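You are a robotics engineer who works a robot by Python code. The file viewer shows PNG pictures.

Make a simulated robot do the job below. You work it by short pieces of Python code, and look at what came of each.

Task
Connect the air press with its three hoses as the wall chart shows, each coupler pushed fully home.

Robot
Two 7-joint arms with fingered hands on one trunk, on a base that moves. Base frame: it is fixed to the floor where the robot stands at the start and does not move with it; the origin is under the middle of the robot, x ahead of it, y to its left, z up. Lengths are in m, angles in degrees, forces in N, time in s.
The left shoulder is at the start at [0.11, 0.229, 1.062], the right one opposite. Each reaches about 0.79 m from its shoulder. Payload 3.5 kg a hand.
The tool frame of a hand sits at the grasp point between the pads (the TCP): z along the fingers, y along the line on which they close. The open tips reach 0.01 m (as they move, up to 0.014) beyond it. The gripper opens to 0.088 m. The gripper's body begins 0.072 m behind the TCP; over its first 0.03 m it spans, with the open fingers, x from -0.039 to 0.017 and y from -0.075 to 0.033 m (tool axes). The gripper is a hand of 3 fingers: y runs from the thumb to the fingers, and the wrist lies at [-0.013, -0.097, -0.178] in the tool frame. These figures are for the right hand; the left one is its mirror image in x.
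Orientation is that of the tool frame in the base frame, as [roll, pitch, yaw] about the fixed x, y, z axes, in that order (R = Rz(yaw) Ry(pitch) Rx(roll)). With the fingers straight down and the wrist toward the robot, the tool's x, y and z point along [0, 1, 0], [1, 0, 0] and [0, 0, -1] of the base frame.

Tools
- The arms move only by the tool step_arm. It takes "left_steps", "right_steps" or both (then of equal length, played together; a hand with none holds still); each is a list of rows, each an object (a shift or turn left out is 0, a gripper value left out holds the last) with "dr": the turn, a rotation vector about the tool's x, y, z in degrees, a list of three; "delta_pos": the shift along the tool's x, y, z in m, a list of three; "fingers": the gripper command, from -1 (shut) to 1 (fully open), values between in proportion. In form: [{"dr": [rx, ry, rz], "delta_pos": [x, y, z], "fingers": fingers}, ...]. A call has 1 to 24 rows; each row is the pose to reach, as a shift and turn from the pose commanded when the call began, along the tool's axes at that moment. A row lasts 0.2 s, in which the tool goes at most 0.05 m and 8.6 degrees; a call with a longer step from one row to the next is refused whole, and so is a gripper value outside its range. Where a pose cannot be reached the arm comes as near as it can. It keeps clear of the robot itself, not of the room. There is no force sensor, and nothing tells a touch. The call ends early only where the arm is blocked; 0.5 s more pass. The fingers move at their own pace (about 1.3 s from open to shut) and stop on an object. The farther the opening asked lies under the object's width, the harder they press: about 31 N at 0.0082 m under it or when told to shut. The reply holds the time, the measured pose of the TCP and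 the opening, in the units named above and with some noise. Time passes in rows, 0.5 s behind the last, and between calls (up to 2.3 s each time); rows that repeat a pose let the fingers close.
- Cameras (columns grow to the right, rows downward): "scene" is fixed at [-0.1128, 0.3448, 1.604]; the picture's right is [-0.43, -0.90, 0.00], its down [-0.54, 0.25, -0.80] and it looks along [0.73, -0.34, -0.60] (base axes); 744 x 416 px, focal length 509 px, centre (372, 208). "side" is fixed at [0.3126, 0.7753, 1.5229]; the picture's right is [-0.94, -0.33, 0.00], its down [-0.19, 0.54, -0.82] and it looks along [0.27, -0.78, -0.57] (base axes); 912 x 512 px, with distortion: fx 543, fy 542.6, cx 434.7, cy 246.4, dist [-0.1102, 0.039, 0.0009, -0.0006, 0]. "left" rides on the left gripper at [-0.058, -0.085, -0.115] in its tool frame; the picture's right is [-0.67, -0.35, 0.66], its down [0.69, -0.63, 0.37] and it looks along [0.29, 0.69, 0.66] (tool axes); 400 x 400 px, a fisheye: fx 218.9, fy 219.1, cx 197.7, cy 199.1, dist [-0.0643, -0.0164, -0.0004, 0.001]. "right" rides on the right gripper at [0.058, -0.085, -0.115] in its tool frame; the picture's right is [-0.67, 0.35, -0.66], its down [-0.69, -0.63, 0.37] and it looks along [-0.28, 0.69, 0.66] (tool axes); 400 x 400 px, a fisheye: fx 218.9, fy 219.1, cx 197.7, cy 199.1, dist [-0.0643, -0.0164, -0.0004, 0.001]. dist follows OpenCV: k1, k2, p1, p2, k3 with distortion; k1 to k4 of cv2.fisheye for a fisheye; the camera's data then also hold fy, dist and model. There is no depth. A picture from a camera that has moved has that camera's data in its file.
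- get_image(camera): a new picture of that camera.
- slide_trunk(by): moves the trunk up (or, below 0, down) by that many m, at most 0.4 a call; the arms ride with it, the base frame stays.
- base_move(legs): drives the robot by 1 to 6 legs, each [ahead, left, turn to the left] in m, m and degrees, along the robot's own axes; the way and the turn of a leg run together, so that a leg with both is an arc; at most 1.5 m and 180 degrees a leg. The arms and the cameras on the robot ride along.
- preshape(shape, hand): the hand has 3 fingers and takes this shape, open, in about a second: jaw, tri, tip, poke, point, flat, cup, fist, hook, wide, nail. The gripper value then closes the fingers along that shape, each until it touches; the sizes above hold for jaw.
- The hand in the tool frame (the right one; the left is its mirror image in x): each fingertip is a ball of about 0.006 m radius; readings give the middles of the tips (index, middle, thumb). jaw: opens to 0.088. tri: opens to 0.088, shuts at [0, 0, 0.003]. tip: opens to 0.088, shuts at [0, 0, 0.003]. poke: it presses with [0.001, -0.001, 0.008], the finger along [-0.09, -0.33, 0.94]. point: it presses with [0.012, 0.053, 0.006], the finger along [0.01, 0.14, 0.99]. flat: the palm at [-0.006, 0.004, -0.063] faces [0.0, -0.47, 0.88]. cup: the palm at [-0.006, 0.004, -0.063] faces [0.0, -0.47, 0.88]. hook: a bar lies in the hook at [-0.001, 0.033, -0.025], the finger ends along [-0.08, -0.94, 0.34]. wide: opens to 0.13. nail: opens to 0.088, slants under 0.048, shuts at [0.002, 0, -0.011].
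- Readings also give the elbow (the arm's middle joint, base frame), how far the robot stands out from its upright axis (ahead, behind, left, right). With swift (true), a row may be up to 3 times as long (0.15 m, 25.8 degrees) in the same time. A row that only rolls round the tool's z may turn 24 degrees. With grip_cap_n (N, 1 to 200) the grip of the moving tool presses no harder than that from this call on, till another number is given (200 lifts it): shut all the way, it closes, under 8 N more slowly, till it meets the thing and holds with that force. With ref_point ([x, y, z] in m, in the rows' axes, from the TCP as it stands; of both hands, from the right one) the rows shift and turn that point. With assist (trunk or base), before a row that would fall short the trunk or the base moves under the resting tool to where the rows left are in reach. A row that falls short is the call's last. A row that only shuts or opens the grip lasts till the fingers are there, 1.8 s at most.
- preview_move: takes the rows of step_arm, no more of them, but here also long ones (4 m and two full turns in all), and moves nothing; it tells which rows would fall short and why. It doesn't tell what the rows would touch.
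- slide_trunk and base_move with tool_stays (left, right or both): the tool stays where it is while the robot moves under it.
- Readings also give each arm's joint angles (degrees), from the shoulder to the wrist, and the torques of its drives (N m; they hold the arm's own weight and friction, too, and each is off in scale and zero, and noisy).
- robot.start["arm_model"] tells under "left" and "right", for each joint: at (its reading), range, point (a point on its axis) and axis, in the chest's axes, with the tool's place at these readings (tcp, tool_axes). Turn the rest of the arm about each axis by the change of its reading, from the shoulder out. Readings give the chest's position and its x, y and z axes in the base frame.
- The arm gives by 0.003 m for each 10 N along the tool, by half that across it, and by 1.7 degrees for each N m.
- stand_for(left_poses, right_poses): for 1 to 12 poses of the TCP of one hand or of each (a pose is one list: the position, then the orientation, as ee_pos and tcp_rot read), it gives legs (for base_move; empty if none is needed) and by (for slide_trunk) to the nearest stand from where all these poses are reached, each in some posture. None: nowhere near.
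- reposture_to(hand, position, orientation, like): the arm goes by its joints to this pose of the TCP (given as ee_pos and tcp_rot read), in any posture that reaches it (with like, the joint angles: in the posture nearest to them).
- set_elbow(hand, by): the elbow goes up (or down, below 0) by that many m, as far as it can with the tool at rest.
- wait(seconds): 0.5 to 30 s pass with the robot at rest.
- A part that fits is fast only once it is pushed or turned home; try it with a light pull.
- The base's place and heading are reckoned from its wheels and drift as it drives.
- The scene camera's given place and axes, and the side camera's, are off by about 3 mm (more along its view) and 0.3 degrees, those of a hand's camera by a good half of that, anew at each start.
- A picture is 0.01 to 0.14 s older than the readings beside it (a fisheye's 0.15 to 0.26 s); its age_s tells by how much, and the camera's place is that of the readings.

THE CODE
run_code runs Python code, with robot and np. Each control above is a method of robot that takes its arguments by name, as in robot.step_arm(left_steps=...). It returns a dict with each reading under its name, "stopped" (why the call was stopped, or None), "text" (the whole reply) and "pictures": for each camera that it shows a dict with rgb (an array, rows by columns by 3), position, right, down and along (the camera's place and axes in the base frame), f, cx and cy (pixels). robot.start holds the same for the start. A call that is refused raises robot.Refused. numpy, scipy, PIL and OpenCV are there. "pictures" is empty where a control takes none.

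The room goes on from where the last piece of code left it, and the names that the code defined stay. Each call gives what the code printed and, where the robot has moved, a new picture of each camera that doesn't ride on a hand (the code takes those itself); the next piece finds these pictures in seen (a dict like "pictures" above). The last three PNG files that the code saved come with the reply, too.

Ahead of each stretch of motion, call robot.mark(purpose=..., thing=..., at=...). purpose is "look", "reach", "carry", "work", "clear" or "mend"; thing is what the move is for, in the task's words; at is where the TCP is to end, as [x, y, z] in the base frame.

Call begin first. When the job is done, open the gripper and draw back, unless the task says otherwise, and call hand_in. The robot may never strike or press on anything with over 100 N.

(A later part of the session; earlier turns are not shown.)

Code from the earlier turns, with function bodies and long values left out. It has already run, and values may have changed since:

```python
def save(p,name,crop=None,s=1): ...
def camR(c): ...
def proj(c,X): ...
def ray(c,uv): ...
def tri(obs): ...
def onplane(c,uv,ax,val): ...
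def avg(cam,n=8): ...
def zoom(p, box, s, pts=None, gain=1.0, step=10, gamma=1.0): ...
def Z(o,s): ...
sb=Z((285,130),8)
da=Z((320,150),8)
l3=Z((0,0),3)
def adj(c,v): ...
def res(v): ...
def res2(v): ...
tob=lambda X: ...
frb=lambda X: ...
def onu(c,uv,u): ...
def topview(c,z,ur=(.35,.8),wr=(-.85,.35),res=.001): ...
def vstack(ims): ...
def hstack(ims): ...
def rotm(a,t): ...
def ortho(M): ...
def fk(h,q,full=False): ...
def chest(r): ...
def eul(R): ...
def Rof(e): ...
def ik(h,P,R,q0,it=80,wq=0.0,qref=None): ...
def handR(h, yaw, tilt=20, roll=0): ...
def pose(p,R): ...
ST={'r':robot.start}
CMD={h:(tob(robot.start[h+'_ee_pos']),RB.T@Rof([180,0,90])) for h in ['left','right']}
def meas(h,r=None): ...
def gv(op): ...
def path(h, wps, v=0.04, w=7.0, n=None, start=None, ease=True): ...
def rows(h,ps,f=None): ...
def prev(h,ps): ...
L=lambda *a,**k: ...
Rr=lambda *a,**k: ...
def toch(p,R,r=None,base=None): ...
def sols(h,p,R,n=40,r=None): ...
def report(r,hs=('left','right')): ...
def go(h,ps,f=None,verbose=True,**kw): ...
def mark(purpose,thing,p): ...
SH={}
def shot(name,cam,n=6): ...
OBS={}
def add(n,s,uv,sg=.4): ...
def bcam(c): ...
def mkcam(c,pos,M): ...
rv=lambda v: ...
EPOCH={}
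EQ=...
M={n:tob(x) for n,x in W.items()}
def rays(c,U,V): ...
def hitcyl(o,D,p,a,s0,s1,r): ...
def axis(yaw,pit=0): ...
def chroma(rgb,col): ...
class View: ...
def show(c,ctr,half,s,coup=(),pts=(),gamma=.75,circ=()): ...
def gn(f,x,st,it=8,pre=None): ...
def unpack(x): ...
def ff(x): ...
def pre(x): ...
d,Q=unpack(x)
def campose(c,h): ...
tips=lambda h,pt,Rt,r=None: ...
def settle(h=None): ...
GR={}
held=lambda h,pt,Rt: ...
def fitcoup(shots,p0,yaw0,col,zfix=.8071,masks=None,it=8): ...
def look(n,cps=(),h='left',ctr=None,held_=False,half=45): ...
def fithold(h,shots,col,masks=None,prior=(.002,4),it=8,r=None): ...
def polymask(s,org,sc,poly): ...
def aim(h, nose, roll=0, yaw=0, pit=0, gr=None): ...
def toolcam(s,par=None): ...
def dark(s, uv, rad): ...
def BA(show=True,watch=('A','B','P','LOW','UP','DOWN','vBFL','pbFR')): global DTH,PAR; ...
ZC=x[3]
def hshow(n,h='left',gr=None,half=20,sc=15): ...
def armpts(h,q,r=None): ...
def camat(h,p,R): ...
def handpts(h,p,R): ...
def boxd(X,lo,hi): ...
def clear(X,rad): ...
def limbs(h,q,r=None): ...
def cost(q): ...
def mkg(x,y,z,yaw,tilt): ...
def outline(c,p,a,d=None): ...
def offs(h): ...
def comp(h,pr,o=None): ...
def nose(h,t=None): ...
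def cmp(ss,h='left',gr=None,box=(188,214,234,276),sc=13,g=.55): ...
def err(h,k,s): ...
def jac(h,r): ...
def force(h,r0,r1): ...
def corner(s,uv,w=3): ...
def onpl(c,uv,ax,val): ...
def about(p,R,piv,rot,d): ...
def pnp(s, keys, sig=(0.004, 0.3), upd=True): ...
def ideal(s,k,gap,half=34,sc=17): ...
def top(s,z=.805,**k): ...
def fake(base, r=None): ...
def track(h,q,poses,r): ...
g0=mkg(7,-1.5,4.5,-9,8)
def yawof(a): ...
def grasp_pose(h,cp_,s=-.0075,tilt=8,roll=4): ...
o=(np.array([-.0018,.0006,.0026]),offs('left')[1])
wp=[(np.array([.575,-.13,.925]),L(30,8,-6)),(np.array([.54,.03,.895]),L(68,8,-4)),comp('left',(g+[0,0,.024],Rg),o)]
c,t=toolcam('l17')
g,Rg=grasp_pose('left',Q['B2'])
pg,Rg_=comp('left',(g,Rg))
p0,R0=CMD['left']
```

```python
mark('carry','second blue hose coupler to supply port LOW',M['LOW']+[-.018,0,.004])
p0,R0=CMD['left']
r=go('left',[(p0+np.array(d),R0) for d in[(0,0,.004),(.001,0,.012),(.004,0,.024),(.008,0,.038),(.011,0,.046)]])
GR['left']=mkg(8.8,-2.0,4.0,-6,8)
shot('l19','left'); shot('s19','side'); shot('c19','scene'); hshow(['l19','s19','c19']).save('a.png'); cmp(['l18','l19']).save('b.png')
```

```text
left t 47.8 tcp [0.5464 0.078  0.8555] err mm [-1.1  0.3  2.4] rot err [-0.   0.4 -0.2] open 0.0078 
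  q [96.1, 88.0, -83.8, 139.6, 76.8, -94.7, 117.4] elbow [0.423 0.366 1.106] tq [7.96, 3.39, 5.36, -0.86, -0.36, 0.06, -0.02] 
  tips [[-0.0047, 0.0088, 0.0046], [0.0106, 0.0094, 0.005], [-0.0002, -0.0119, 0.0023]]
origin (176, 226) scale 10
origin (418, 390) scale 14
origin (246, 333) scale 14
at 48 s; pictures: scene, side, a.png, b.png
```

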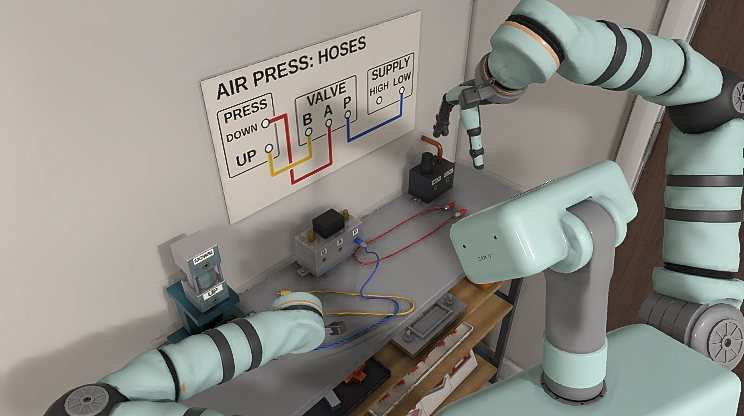

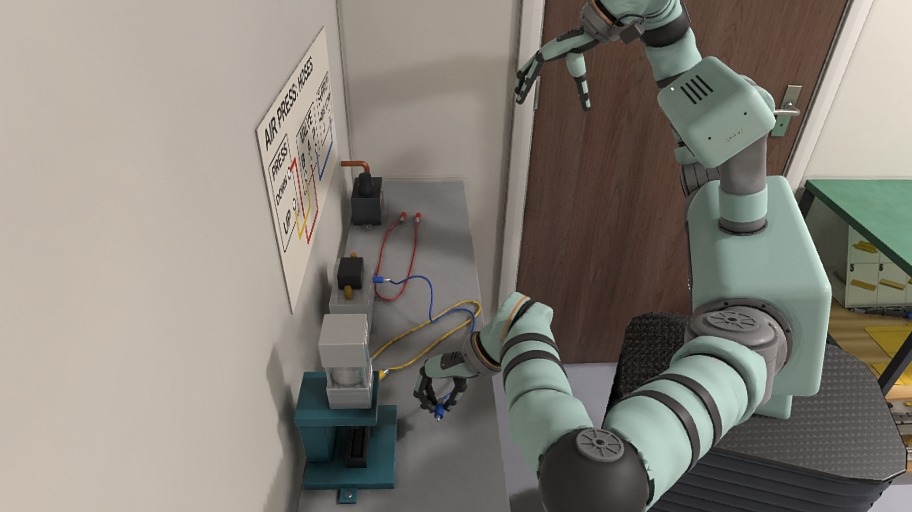

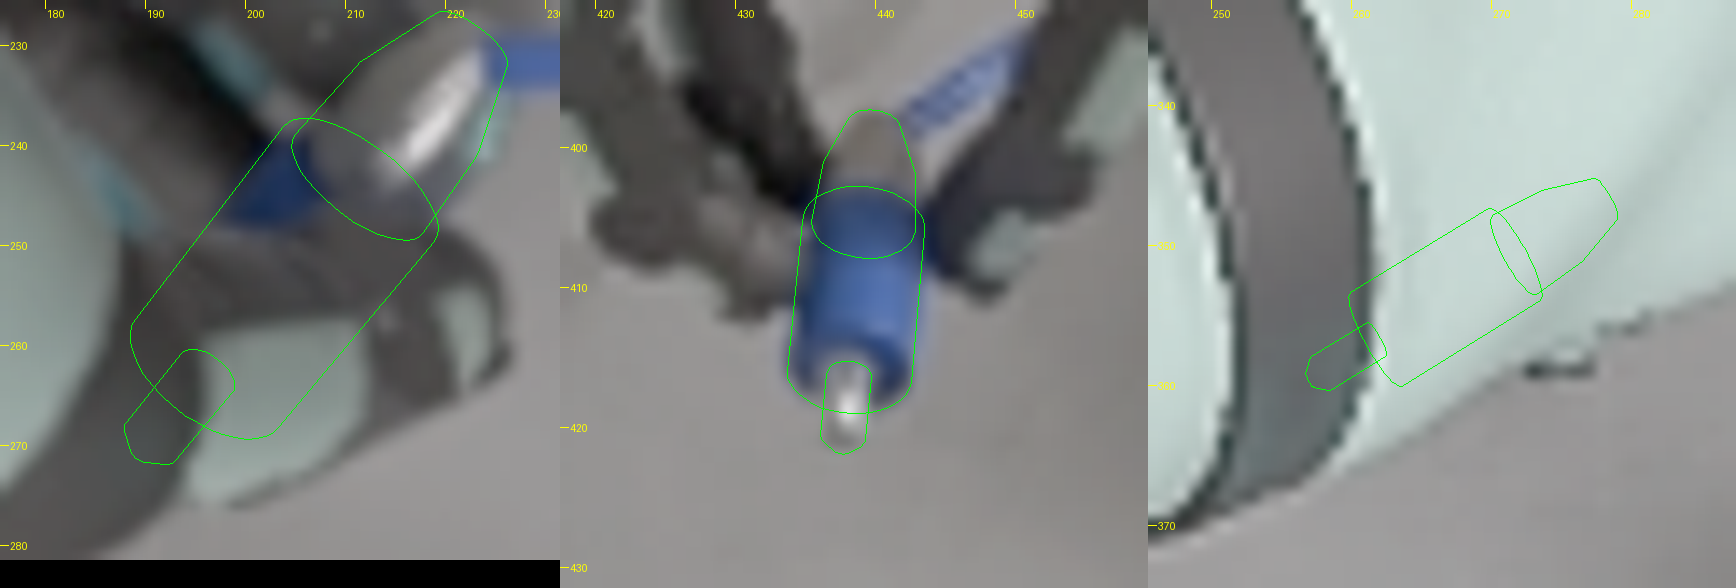

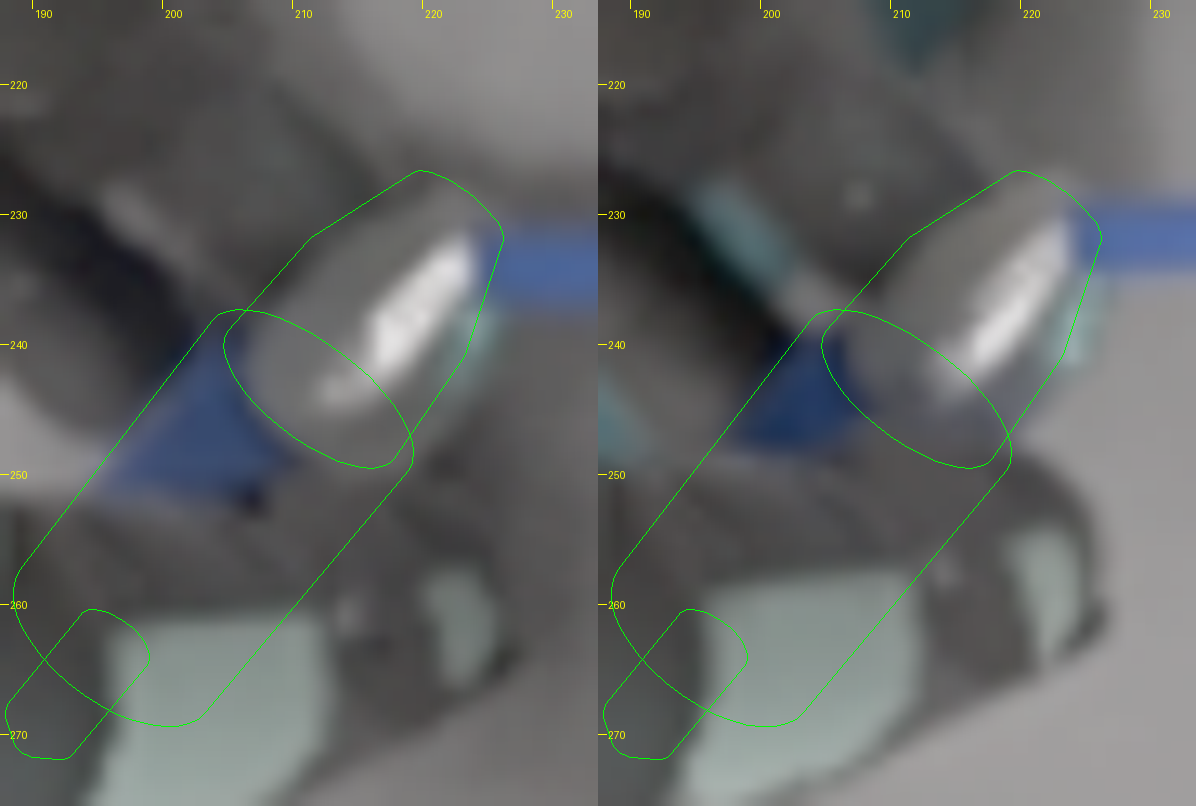

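```python
GR['left']=mkg(8.4,-2.0,4.7,-6.5,8)
def base(du,dw,turn=0):
    x,y,hd=ST['r']['robot x, y, heading']; d=rv([0,0,-np.radians(hd)])@frb([du,dw,0])
    if turn:  # the leg is an arc: pre-rotate the chord
        t=np.radians(turn); d=rv([0,0,-t/2])@d*(t/2)/np.sin(t/2)
    o={h:offs(h) for h in CMD}; m0={h:meas(h) for h in CMD}
    r=robot.base_move(legs=[[float(d[0]),float(d[1]),float(turn)]]); ST['r']=r
    for h in CMD:
        p,R=meas(h); D=R@m0[h][1].T; CMD[h]=(p-D@o[h][0],D@CMD[h][1])
    print('base',r['stopped'],r['t'],r['robot x, y, heading'],tob(list(r['robot x, y, heading'][:2])+[0])); return r
r=go('left',path('left',[(np.array([.54,.05,.93]),L(66,8,-4)),(np.array([.53,.0,.99]),L(48,8,-4))],v=.04,ease=False),verbose=False)
r=base(.092,-.253); report(r,['left'])
if not r['stopped'] and r['left_opening']>.005:
    pv,Rv=comp('left',aim('left',M['LOW']+[-.04,0,.022],-6))
    wp=[(np.array([.555,-.40,.955]),L(20,8,-4)),(np.array([.535,-.575,.895]),L(4,8,-6)),(pv,Rv)]
    pr=prev('left',wp+[comp('left',aim('left',M['LOW']+[.022,0,0],-6))])
    r=go('left',path('left',wp,v=.04),verbose=False); settle(); report(ST['r'],['left'])
shot('l20','left'); shot('s20','side'); shot('c20','scene'); EPOCH['l20']=1
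save(SH['l20'],'a.png',None,3); cmp(['l19','l20']).save('b.png'); hshow(['s20','c20'],half=24,sc=16).save('c.png')
```

```text
base None 51.9 [0.172, -0.2068, 0.1] [ 0.0878 -0.2543  0.    ]
left t 51.9 tcp [ 0.6177 -0.2545  0.9934] err mm [-2.8  0.   3.4] rot err [ 0.2  0.1 -0. ] open 0.0064 
  q [110.5, 86.7, -69.1, 132.3, 101.9, -85.4, 78.4] elbow [0.51  0.097 1.146] tq [7.74, 2.04, 5.31, -1.89, -0.39, 0.26, 0.01] 
  tips [[-0.0048, 0.008, 0.0035], [0.0089, 0.0097, 0.0038], [0.0007, -0.0132, 0.0026]]
every row is in reach
left fingertips at the last pose, as now bent (base frame): [[0.829, -0.335, 0.839], [0.843, -0.333, 0.84], [0.829, -0.314, 0.838]]
left t 56.1 tcp [ 0.5997 -0.5984  0.8646] err mm [-4.8  1.3  2.2] rot err [ 0.1 -0.   0. ] open 0.0058 
  q [99.1, 22.6, -66.2, 70.8, 96.2, -59.9, 6.1] elbow [ 0.559 -0.199  1.019] tq [14.27, 3.19, 6.22, 0.64, -0.03, 0.44, 0.04] 
  tips [[-0.0049, 0.0091, 0.0025], [0.0089, 0.0097, 0.0038], [0.0001, -0.012, 0.004]]
origin (382, 164) scale 16
origin (442, 158) scale 16
at 56 s; pictures: scene, side, a.png, b.png, c.png
```

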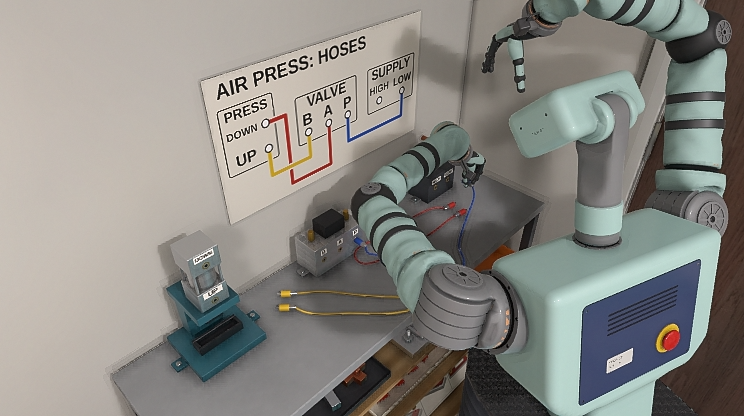

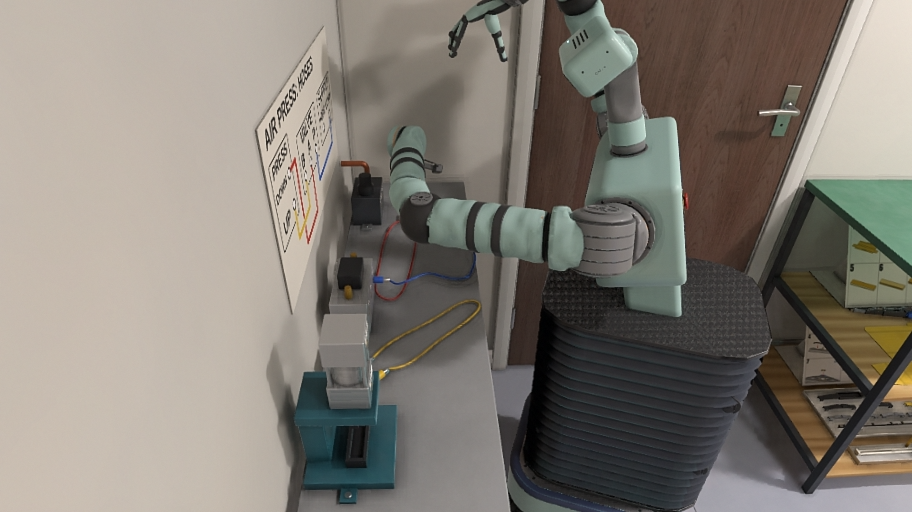

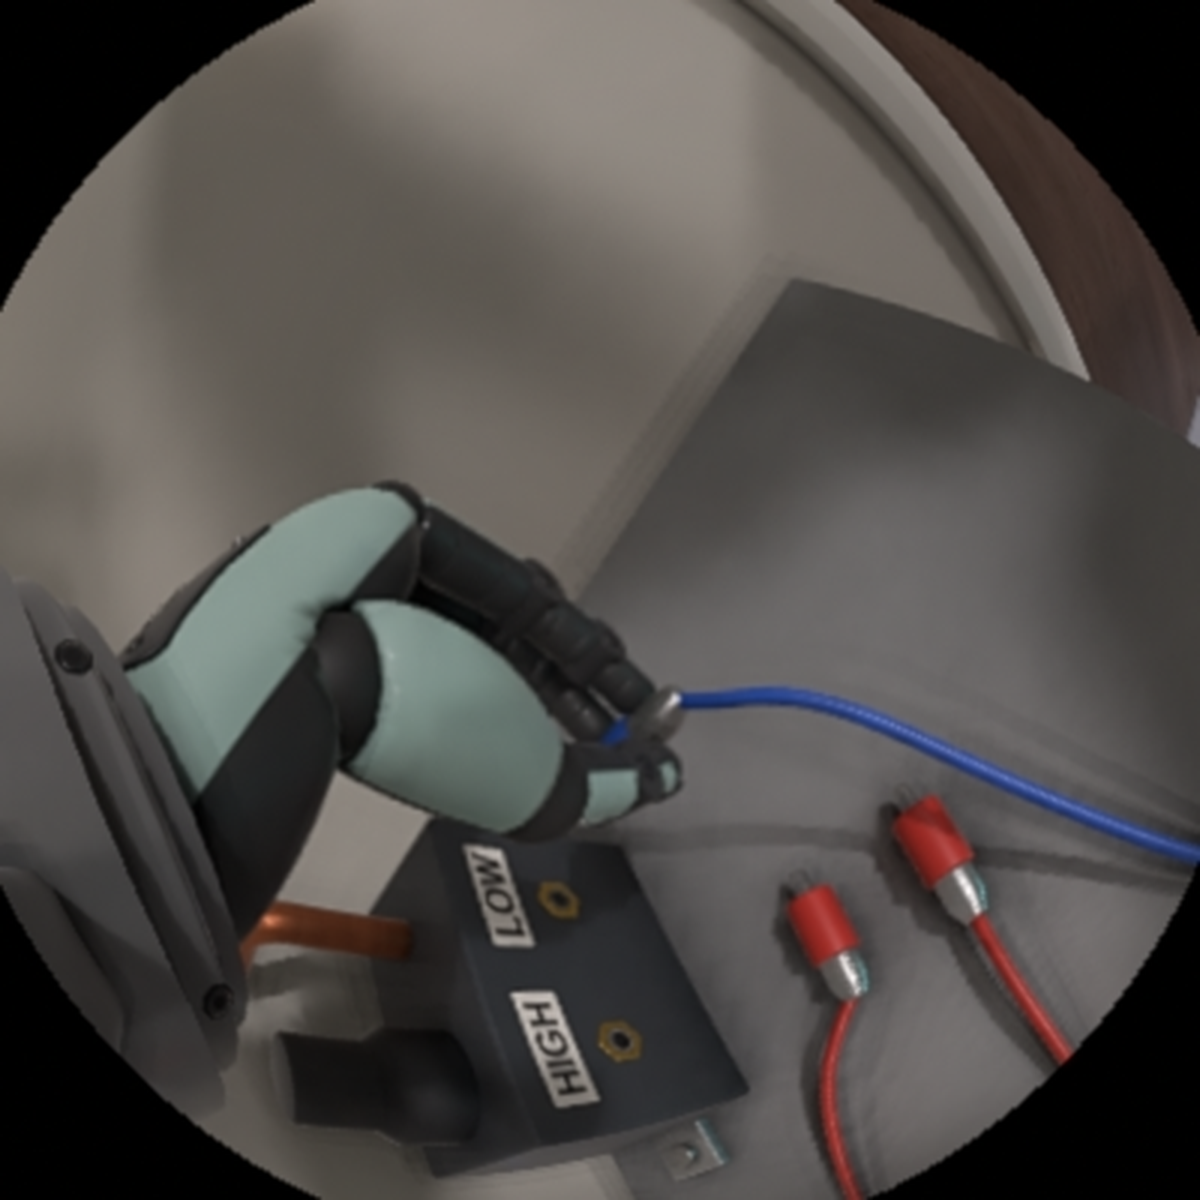

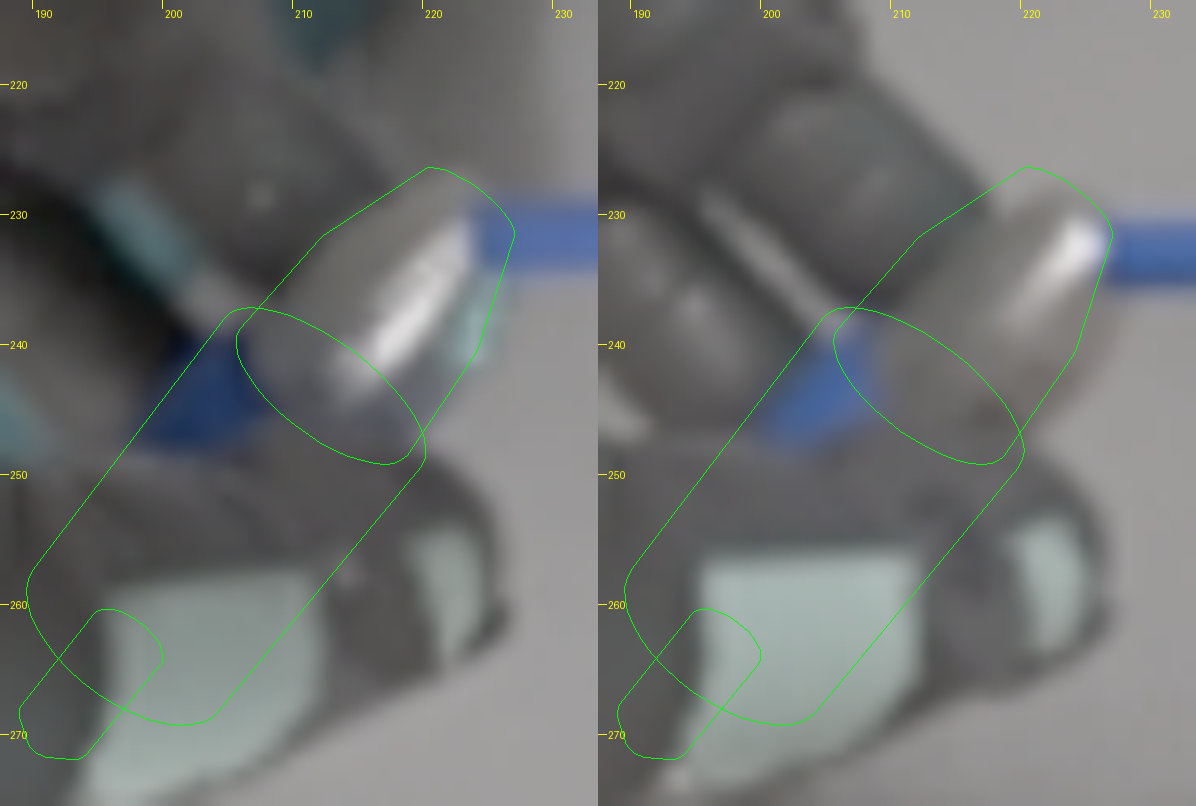

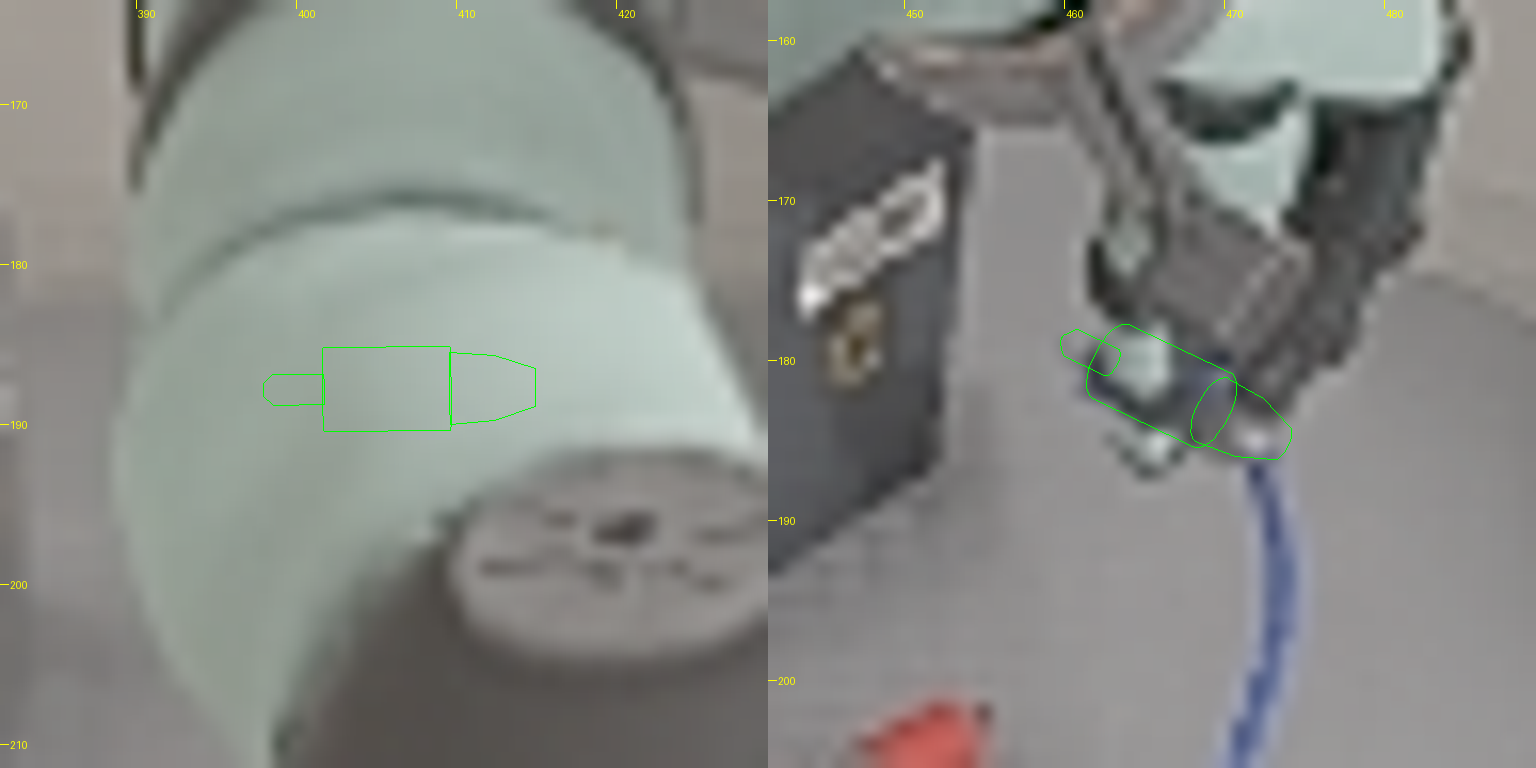

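```python
c=toolcam('l20')[0]
zoom(SH['l20'],(110,260,270,400),10,proj(c,np.array([M[k] for k in('LOW','HIGH','sTFL','sBFL','sTBL','sTFR')]))-.5,gamma=.5).save('a.png')
hstack([show(c,M[k],14,24,circ=[(M[k],.003),(M[k],.007)],gamma=.5) for k in('LOW','HIGH')]).save('b.png')
shot('r20','right'); EPOCH['r20']=1; save(SH['r20'],'c.png',None,3)
```

```text
origin (171, 286) scale 24
origin (191, 332) scale 24
at 56 s; pictures: a.png, b.png, c.png
```

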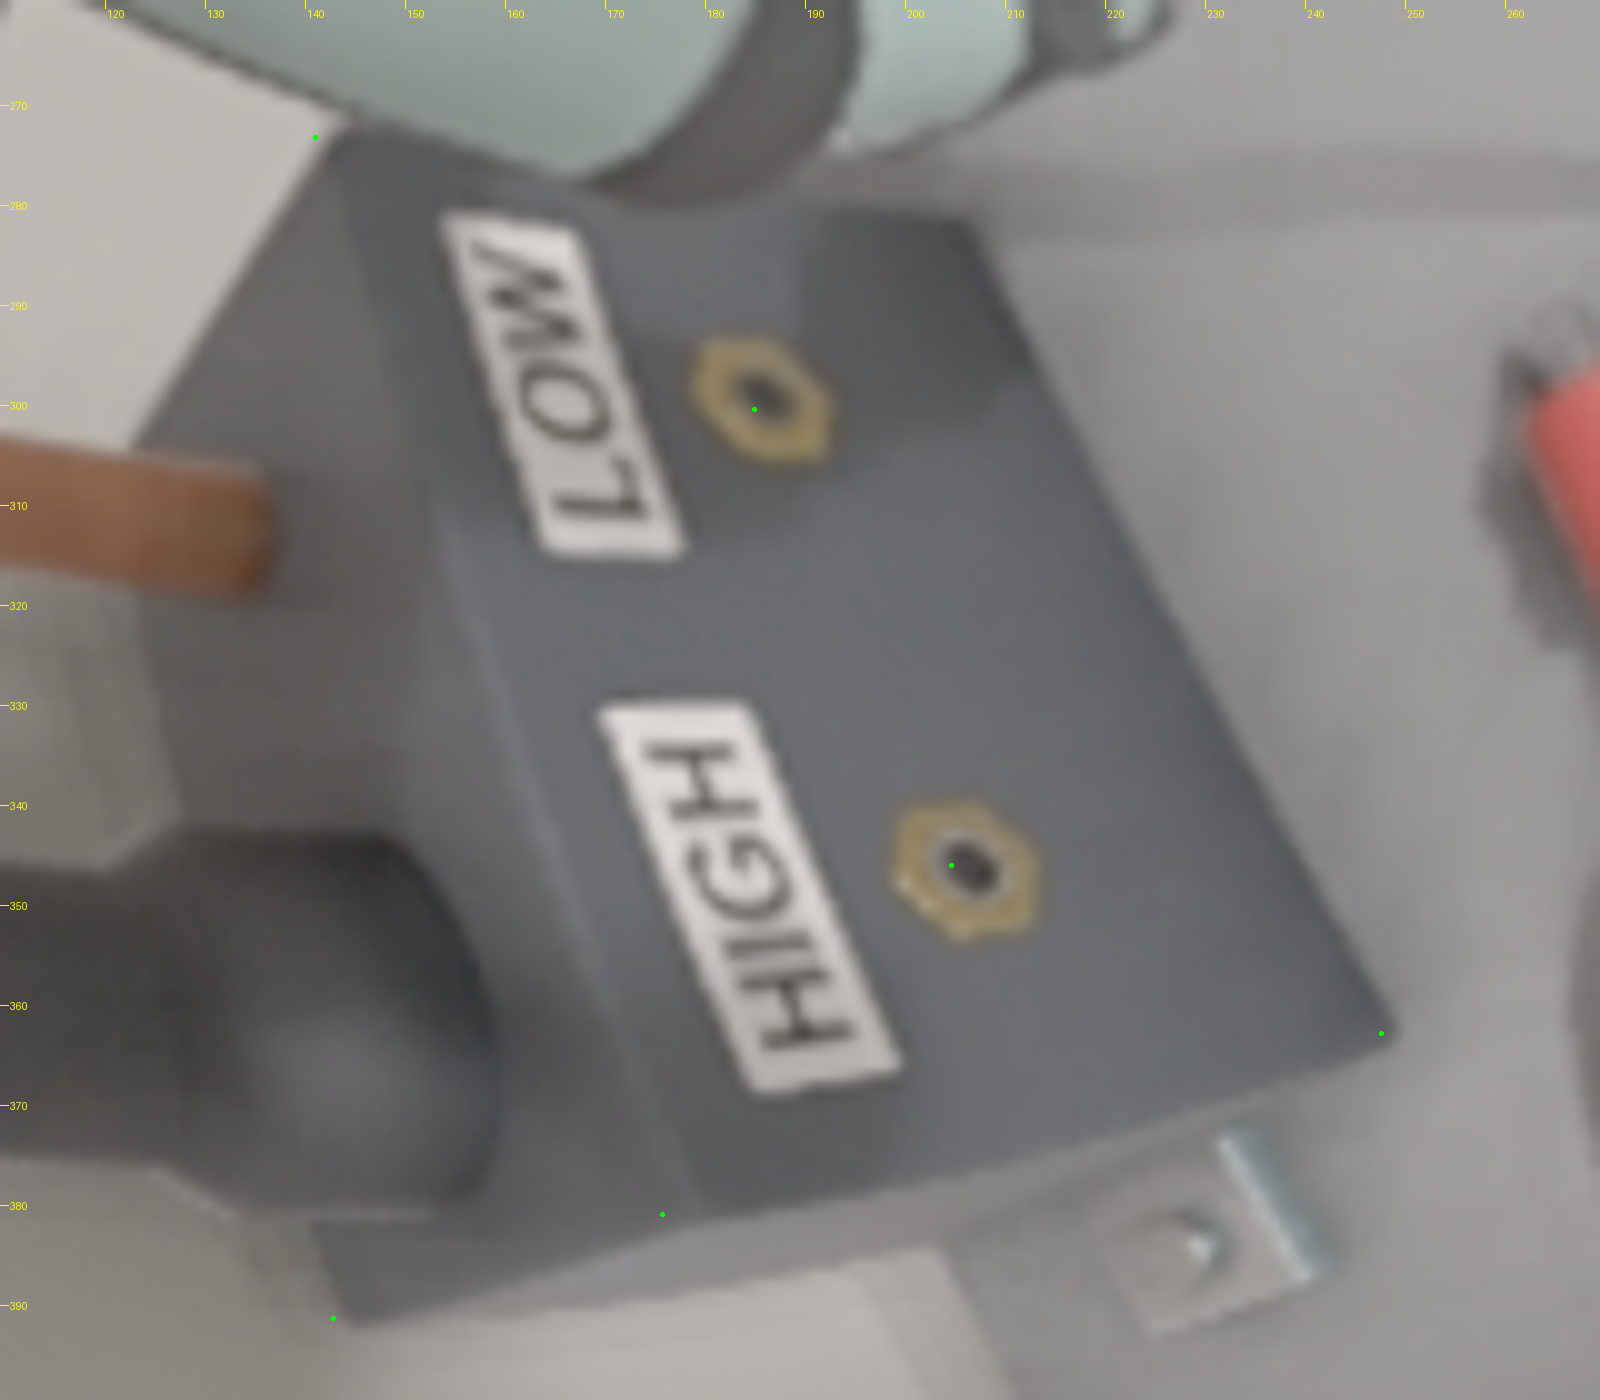

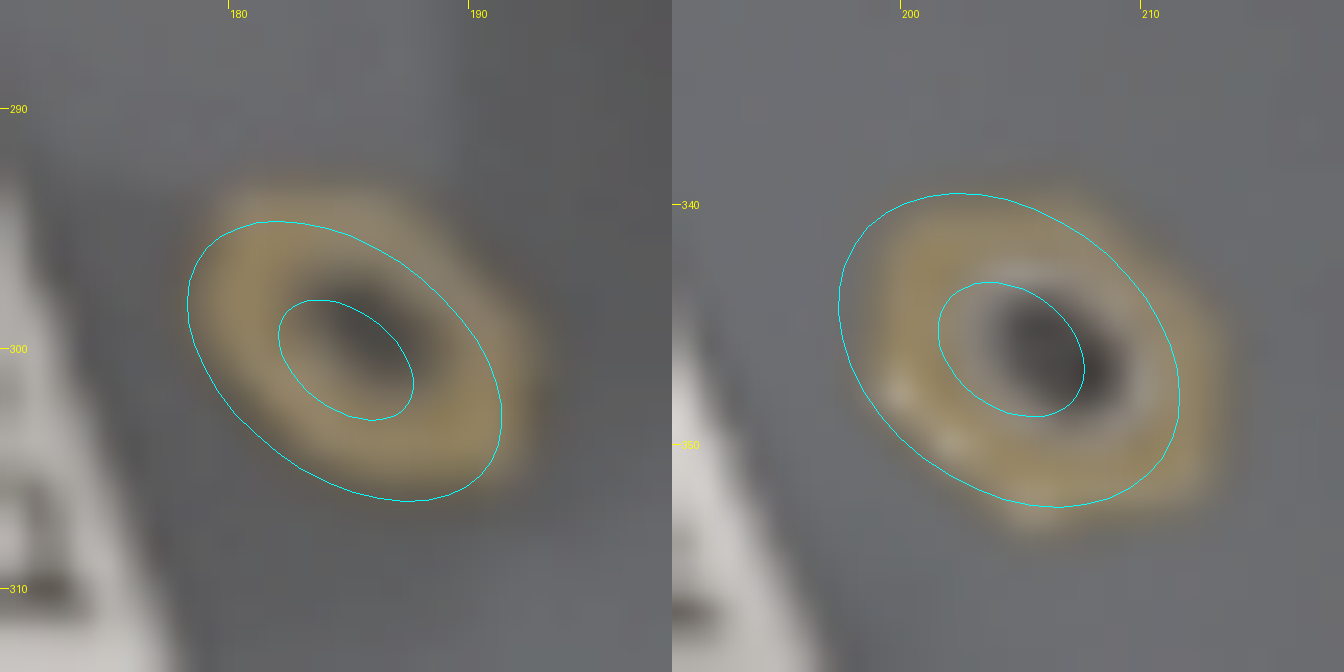

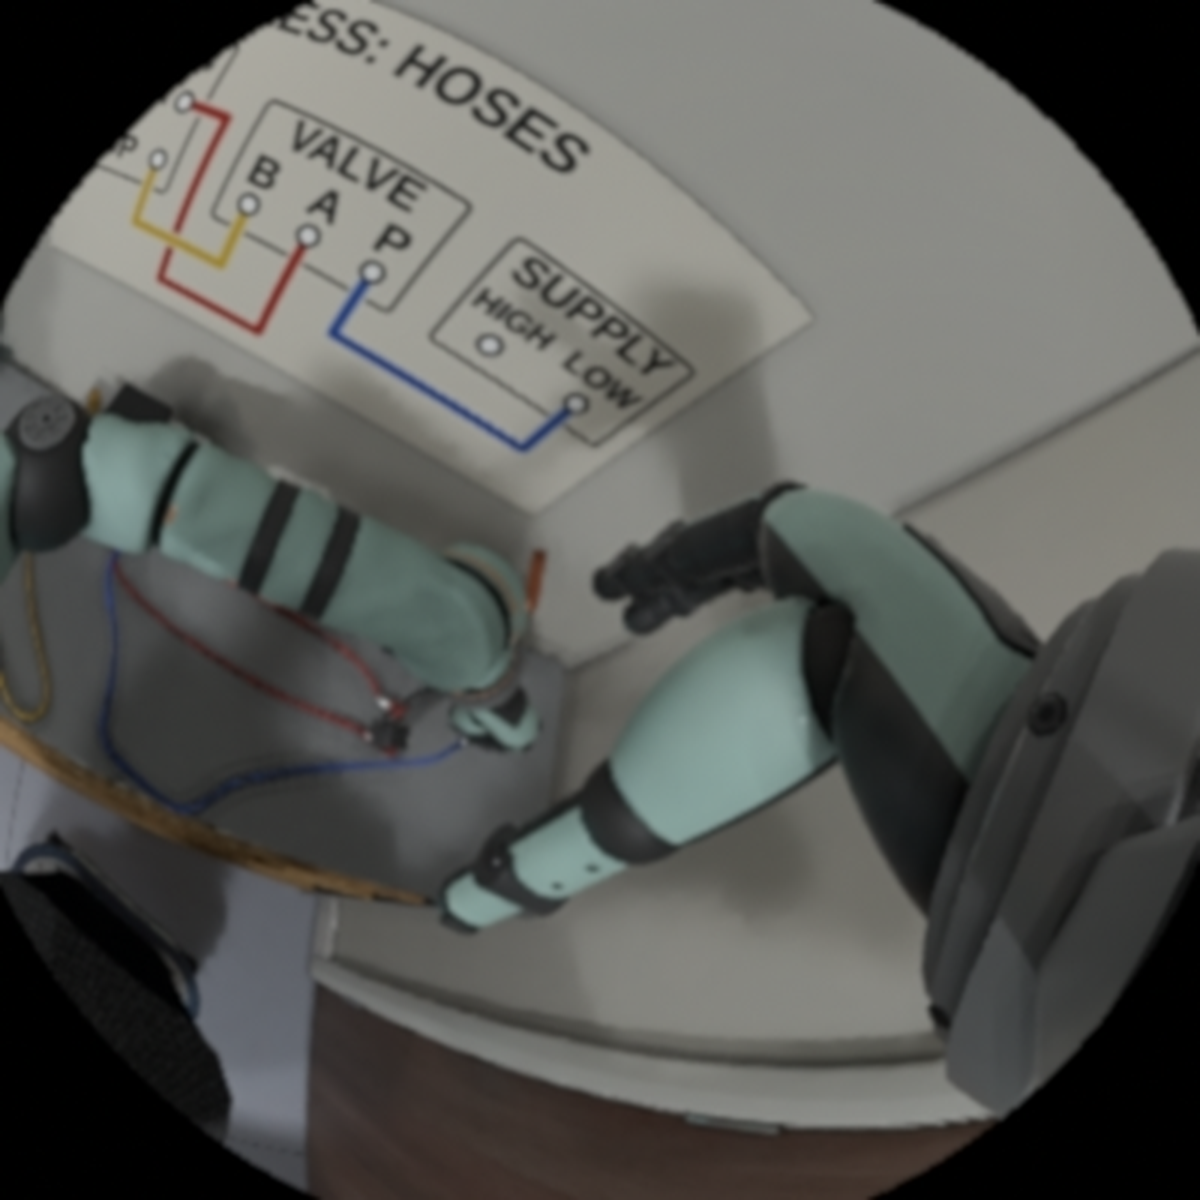

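```python
z20=Z((110,260),10)
for k,uv in(('LOW',z20(762,398)),('HIGH',z20(968,866))): q=dark('l20',uv,4); print(k,q-uv); add(k,'l20',q,.2)
for k,uv in dict(sBFL=z20(1405,1038),sTFL=z20(705,1226),sTBL=z20(352,1328),sTFR=z20(332,132),sBFR=z20(966,220)).items(): add(k,'l20',uv,.7)
add('sBFR','0scene',sb(1340,458),.6); M['sBFR']=M['sTFR']*[1,1,0]+[0,0,.802]; EQ[2].append(('sBFL','sBFR')); EQ[0].append(('sBFL','sBFR')); EQ[1].append(('sTFR','sBFR'))
LS={'lH1':z20(597,708),'lH2':z20(750,702),'lH3':z20(904,1072),'lH4':z20(752,1096),'lL1':z20(440,210),'lL2':z20(575,226),'lL3':z20(690,560),'lL4':z20(543,555)}
for k,uv in LS.items():
    q=corner('l20',uv); M[k]=onpl(toolcam('l20')[0],q,0,M['LOW'][0]); add(k,'l20',q,.3)
EQ[0].append(tuple(['LOW']+list(LS)))
def bright(s,uv,rad=3):
    SH['_']=dict(rgb=255-SH[s]['rgb']); return dark('_',uv,rad)
for k,uv in dict(cDOWN=l3(184,102),cUP=l3(158,158),cB=l3(248,205),cA=l3(308,236),cP=l3(372,272),cHIGH=l3(489,346),cLOW=l3(575,404)).items(): add(k,'r20',bright('r20',uv),.4)
for k in list(OBS): OBS[k].pop('l10',None)
BA(watch=('A','B','P','LOW','HIGH'))
GR['left']=mkg(8.3,-2.0,7.2,-6.5,7)
hstack([cmp(['l20'],sc=16),cmp(['l20'],gr=mkg(9,-1.2,7.6,-6.5,7),sc=16)]).save('a.png')
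```

```text
LOW [ 0.3528 -0.0707]
HIGH [0.4638 0.2464]
cost 51.6 dth 0.01
scene [ 0.4  3.3 -0.2] [0.06 0.09 0.06]
side [ 1.8 -0.9  1. ] [0.05 0.16 0.2 ]
left [-1.1  3.4  0.9] [ 0.05 -0.02 -0.07]
right [-0.7 -1.2 -1.9] [-0.03  0.1   0.03]
shot0left [ 0.1 -0.  -0. ] [-0.03 -0.06 -0.02]
shot0right [0.1 0.1 0.1] [ 0.03 -0.04  0.01]
shotl1 [ 0.3 -0.2  1.2] [ 0.06  0.05 -0.02]
shotl20 [0.1 0.1 0.1] [ 0.03 -0.   -0.01]
ep1 [ 0.1 -4.4  0. ] [ 0.01 -0.01  0.17]
shotl2b [ 0. -0.  0.] [ 0. -0. -0.]
shotl4 [-0.3  0.3 -0.1] [0.02 0.05 0.04]
shotl5 [ 0.2 -0.1  0.1] [0.01 0.02 0.01]
shotl8 [-0.1  0.2 -0.3] [-0.04  0.04  0.04]
shotl9 [ 0.  -0.5  0.2] [ 0.02 -0.02 -0.03]
shotr20 [-0.1 -0.1 -0.1] [-0.02  0.03 -0.01]
pbFL [0.6136 0.1847 0.8178] {'0left': [-1.0, -0.4]}
B [ 0.6699 -0.1555  0.8401] {}
A [ 0.67   -0.2038  0.8401] {}
P [ 0.67   -0.2521  0.8401] {}
sTFL [ 0.6701 -0.5198  0.8784] {'0scene': [1.3, 1.4]}
HIGH [ 0.67   -0.5491  0.84  ] {}
LOW [ 0.6701 -0.6017  0.8401] {}
tips [[0.8, -0.0], [-0.8, 0.4], [-1.3, -2.6], [1.1, 3.1], [0.2, -1.1], [-0.6, -1.2]]
at 56 s; pictures: a.png
```

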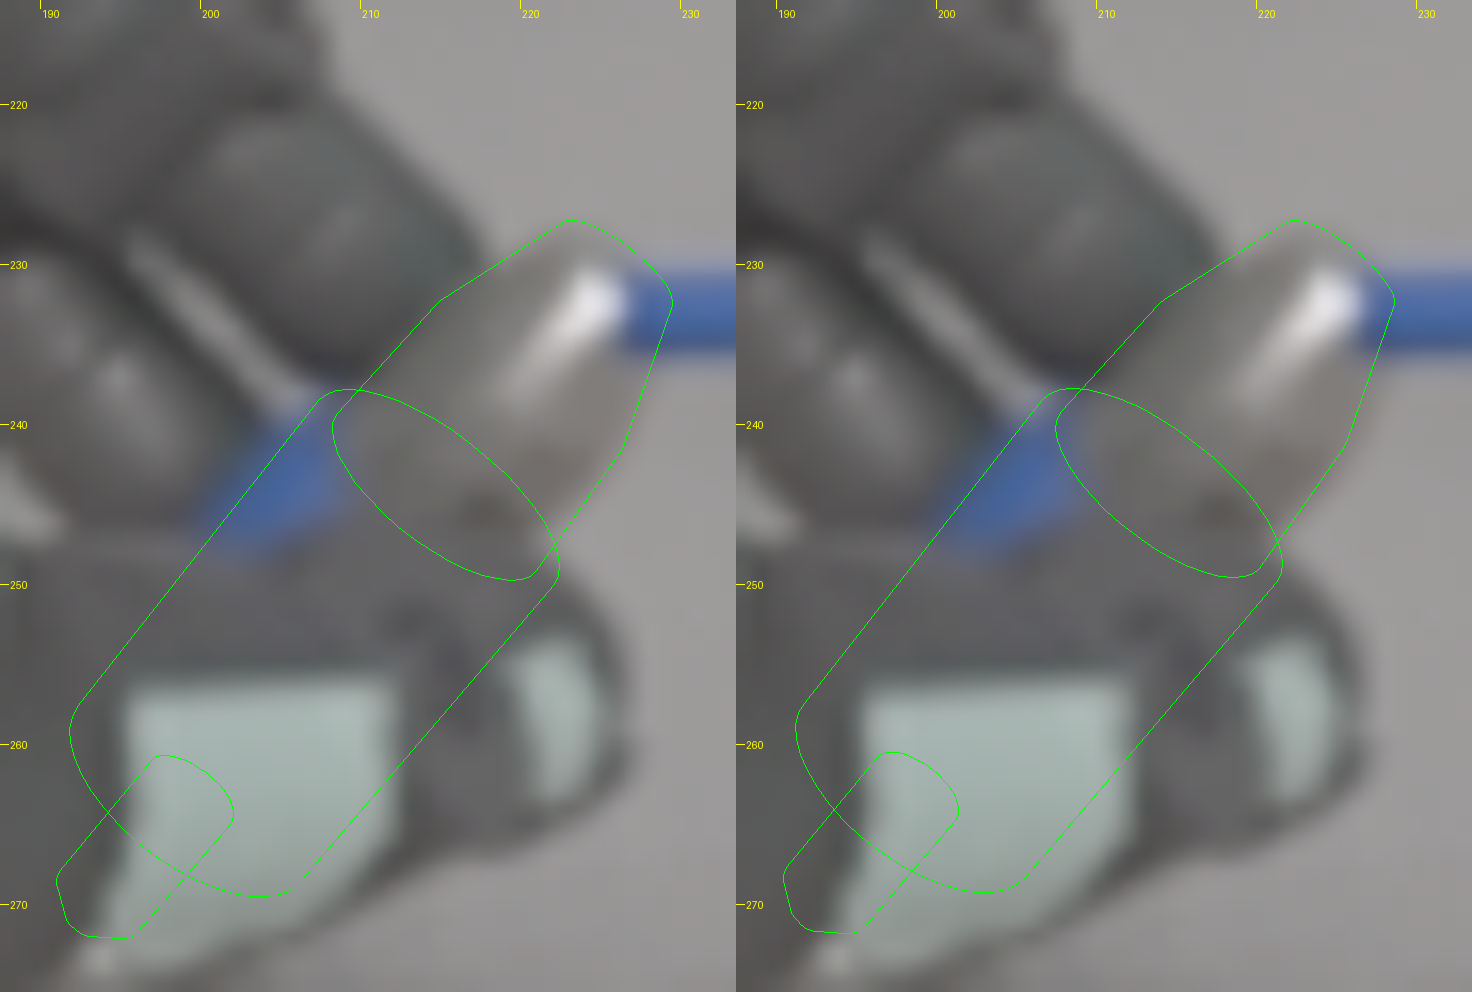

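```python
for s,gap in(('l11',.007),('l13',.0008),('l15',.001)):
    pt,Rt=toolcam(s)[1]; cc=Rt.T@(M['P']-[gap+.01,0,0]-pt); a=Rt.T@[1,0,0]
    print(s,(cc*1000).round(1),'yaw',np.degrees(np.arcsin(a[1])).round(1),'tilt',np.degrees(np.arcsin(a[2])).round(1),'nose',((cc+a*.0195)*1000).round(1),SH[s]['r']['left_fingertips'],SH[s]['r']['left_opening'])
hstack([cmp(['l11'],gr=mkg(3.8,-1.5,6.2,-10.3,9.5),sc=14),cmp(['l9'],gr=mkg(5.1,-1.7,5.3,-10.3,8.8),sc=14),cmp(['l20'],sc=14)]).save('a.png')
```

```text
l11 [ 4.3 -1.   7.9] yaw -10.6 tilt 12.7 nose [23.  -4.6 12.2] [[-0.006, 0.0104, 0.0038], [0.009, 0.0075, 0.0028], [-0.0015, -0.0101, 0.0014]] 0.0063
l13 [ 1.4 -0.6  6.7] yaw -11.0 tilt 12.4 nose [20.1 -4.3 10.8] [[-0.0056, 0.0105, 0.0043], [0.0101, 0.0077, 0.0027], [-0.0047, -0.0085, 0.0014]] 0.0066
l15 [ 4.9 -0.7  7.3] yaw -10.5 tilt 12.9 nose [23.6 -4.2 11.7] [[-0.0042, 0.0098, 0.0029], [0.0103, 0.0079, 0.0032], [-0.0002, -0.0085, 0.0019]] 0.006
at 56 s; pictures: a.png
```

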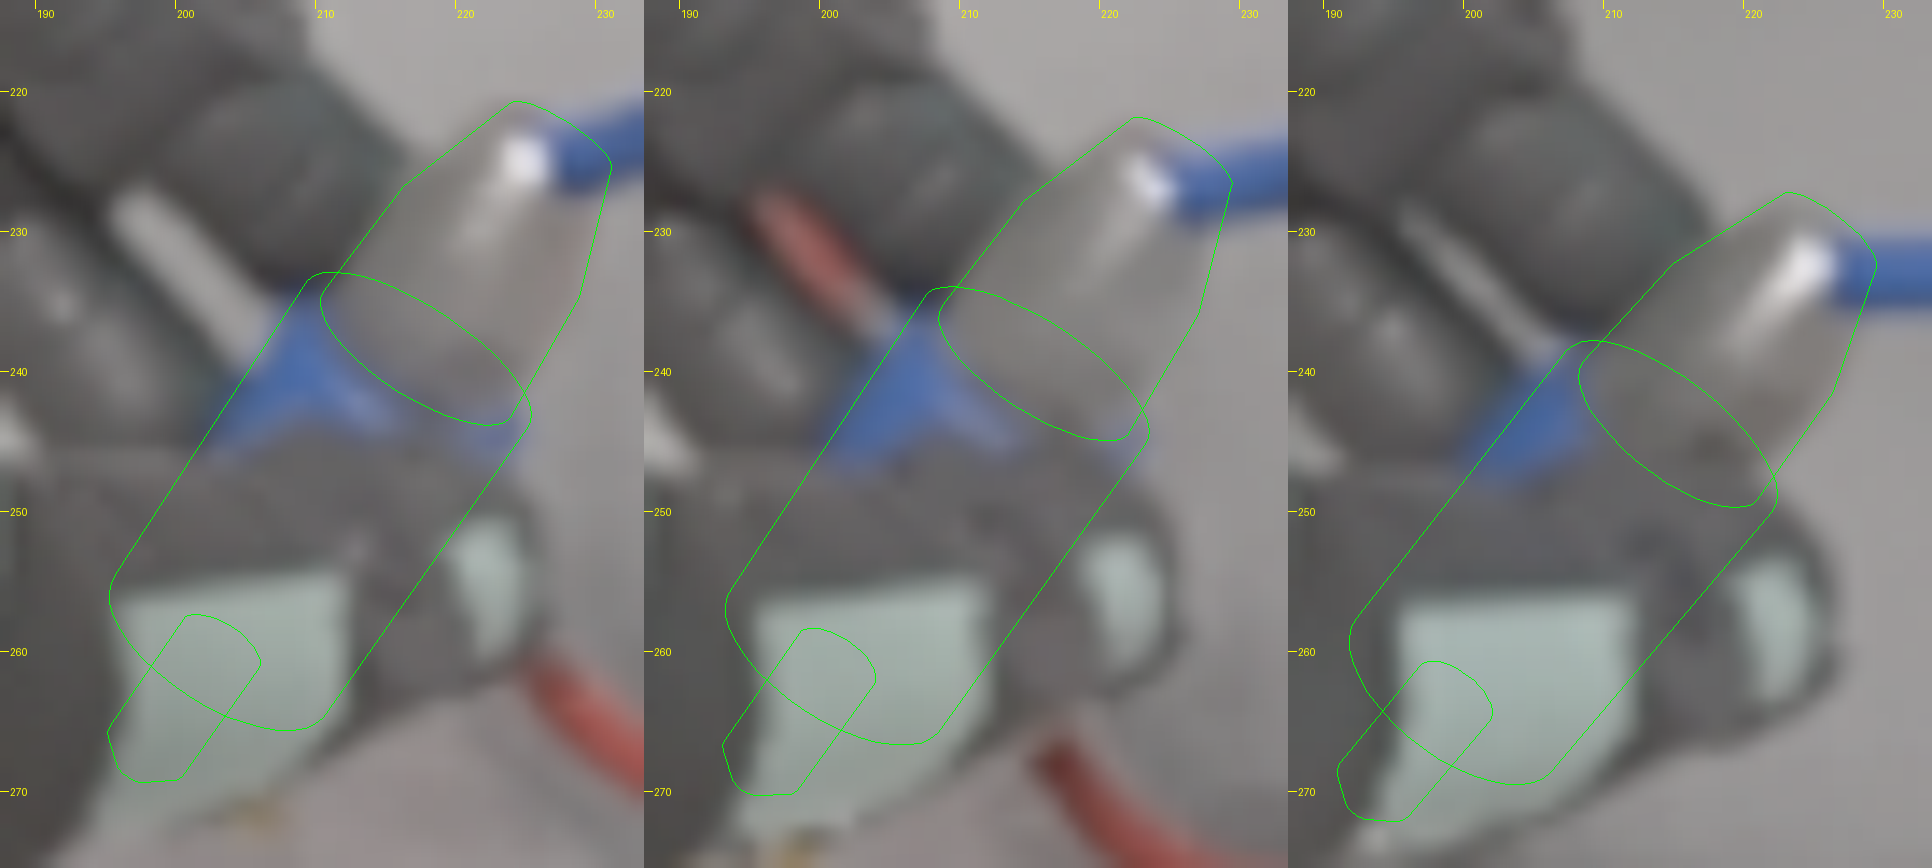

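```python
import inspect
c,(pt,Rt)=toolcam('l20'); print(pt, meas('left')[0], offs('left')[0], nose('left'), err('left','LOW','l20'))
show(c,M['LOW']-[.02,0,0],50,9,[held('left',pt,Rt)],[M['LOW'],M['HIGH']],gamma=.6).save('a.png')
cmp(['l20']).save('b.png')
```

```text
[ 0.6014 -0.6012  0.8646] [ 0.5997 -0.5984  0.8646] [-0.0048  0.0013  0.0022] (array([ 0.6286, -0.598 ,  0.859 ]), array([0.1382, 1.136 ])) [-0.0397  0.001   0.0189]
origin (148, 237) scale 9
at 56 s; pictures: a.png, b.png
```

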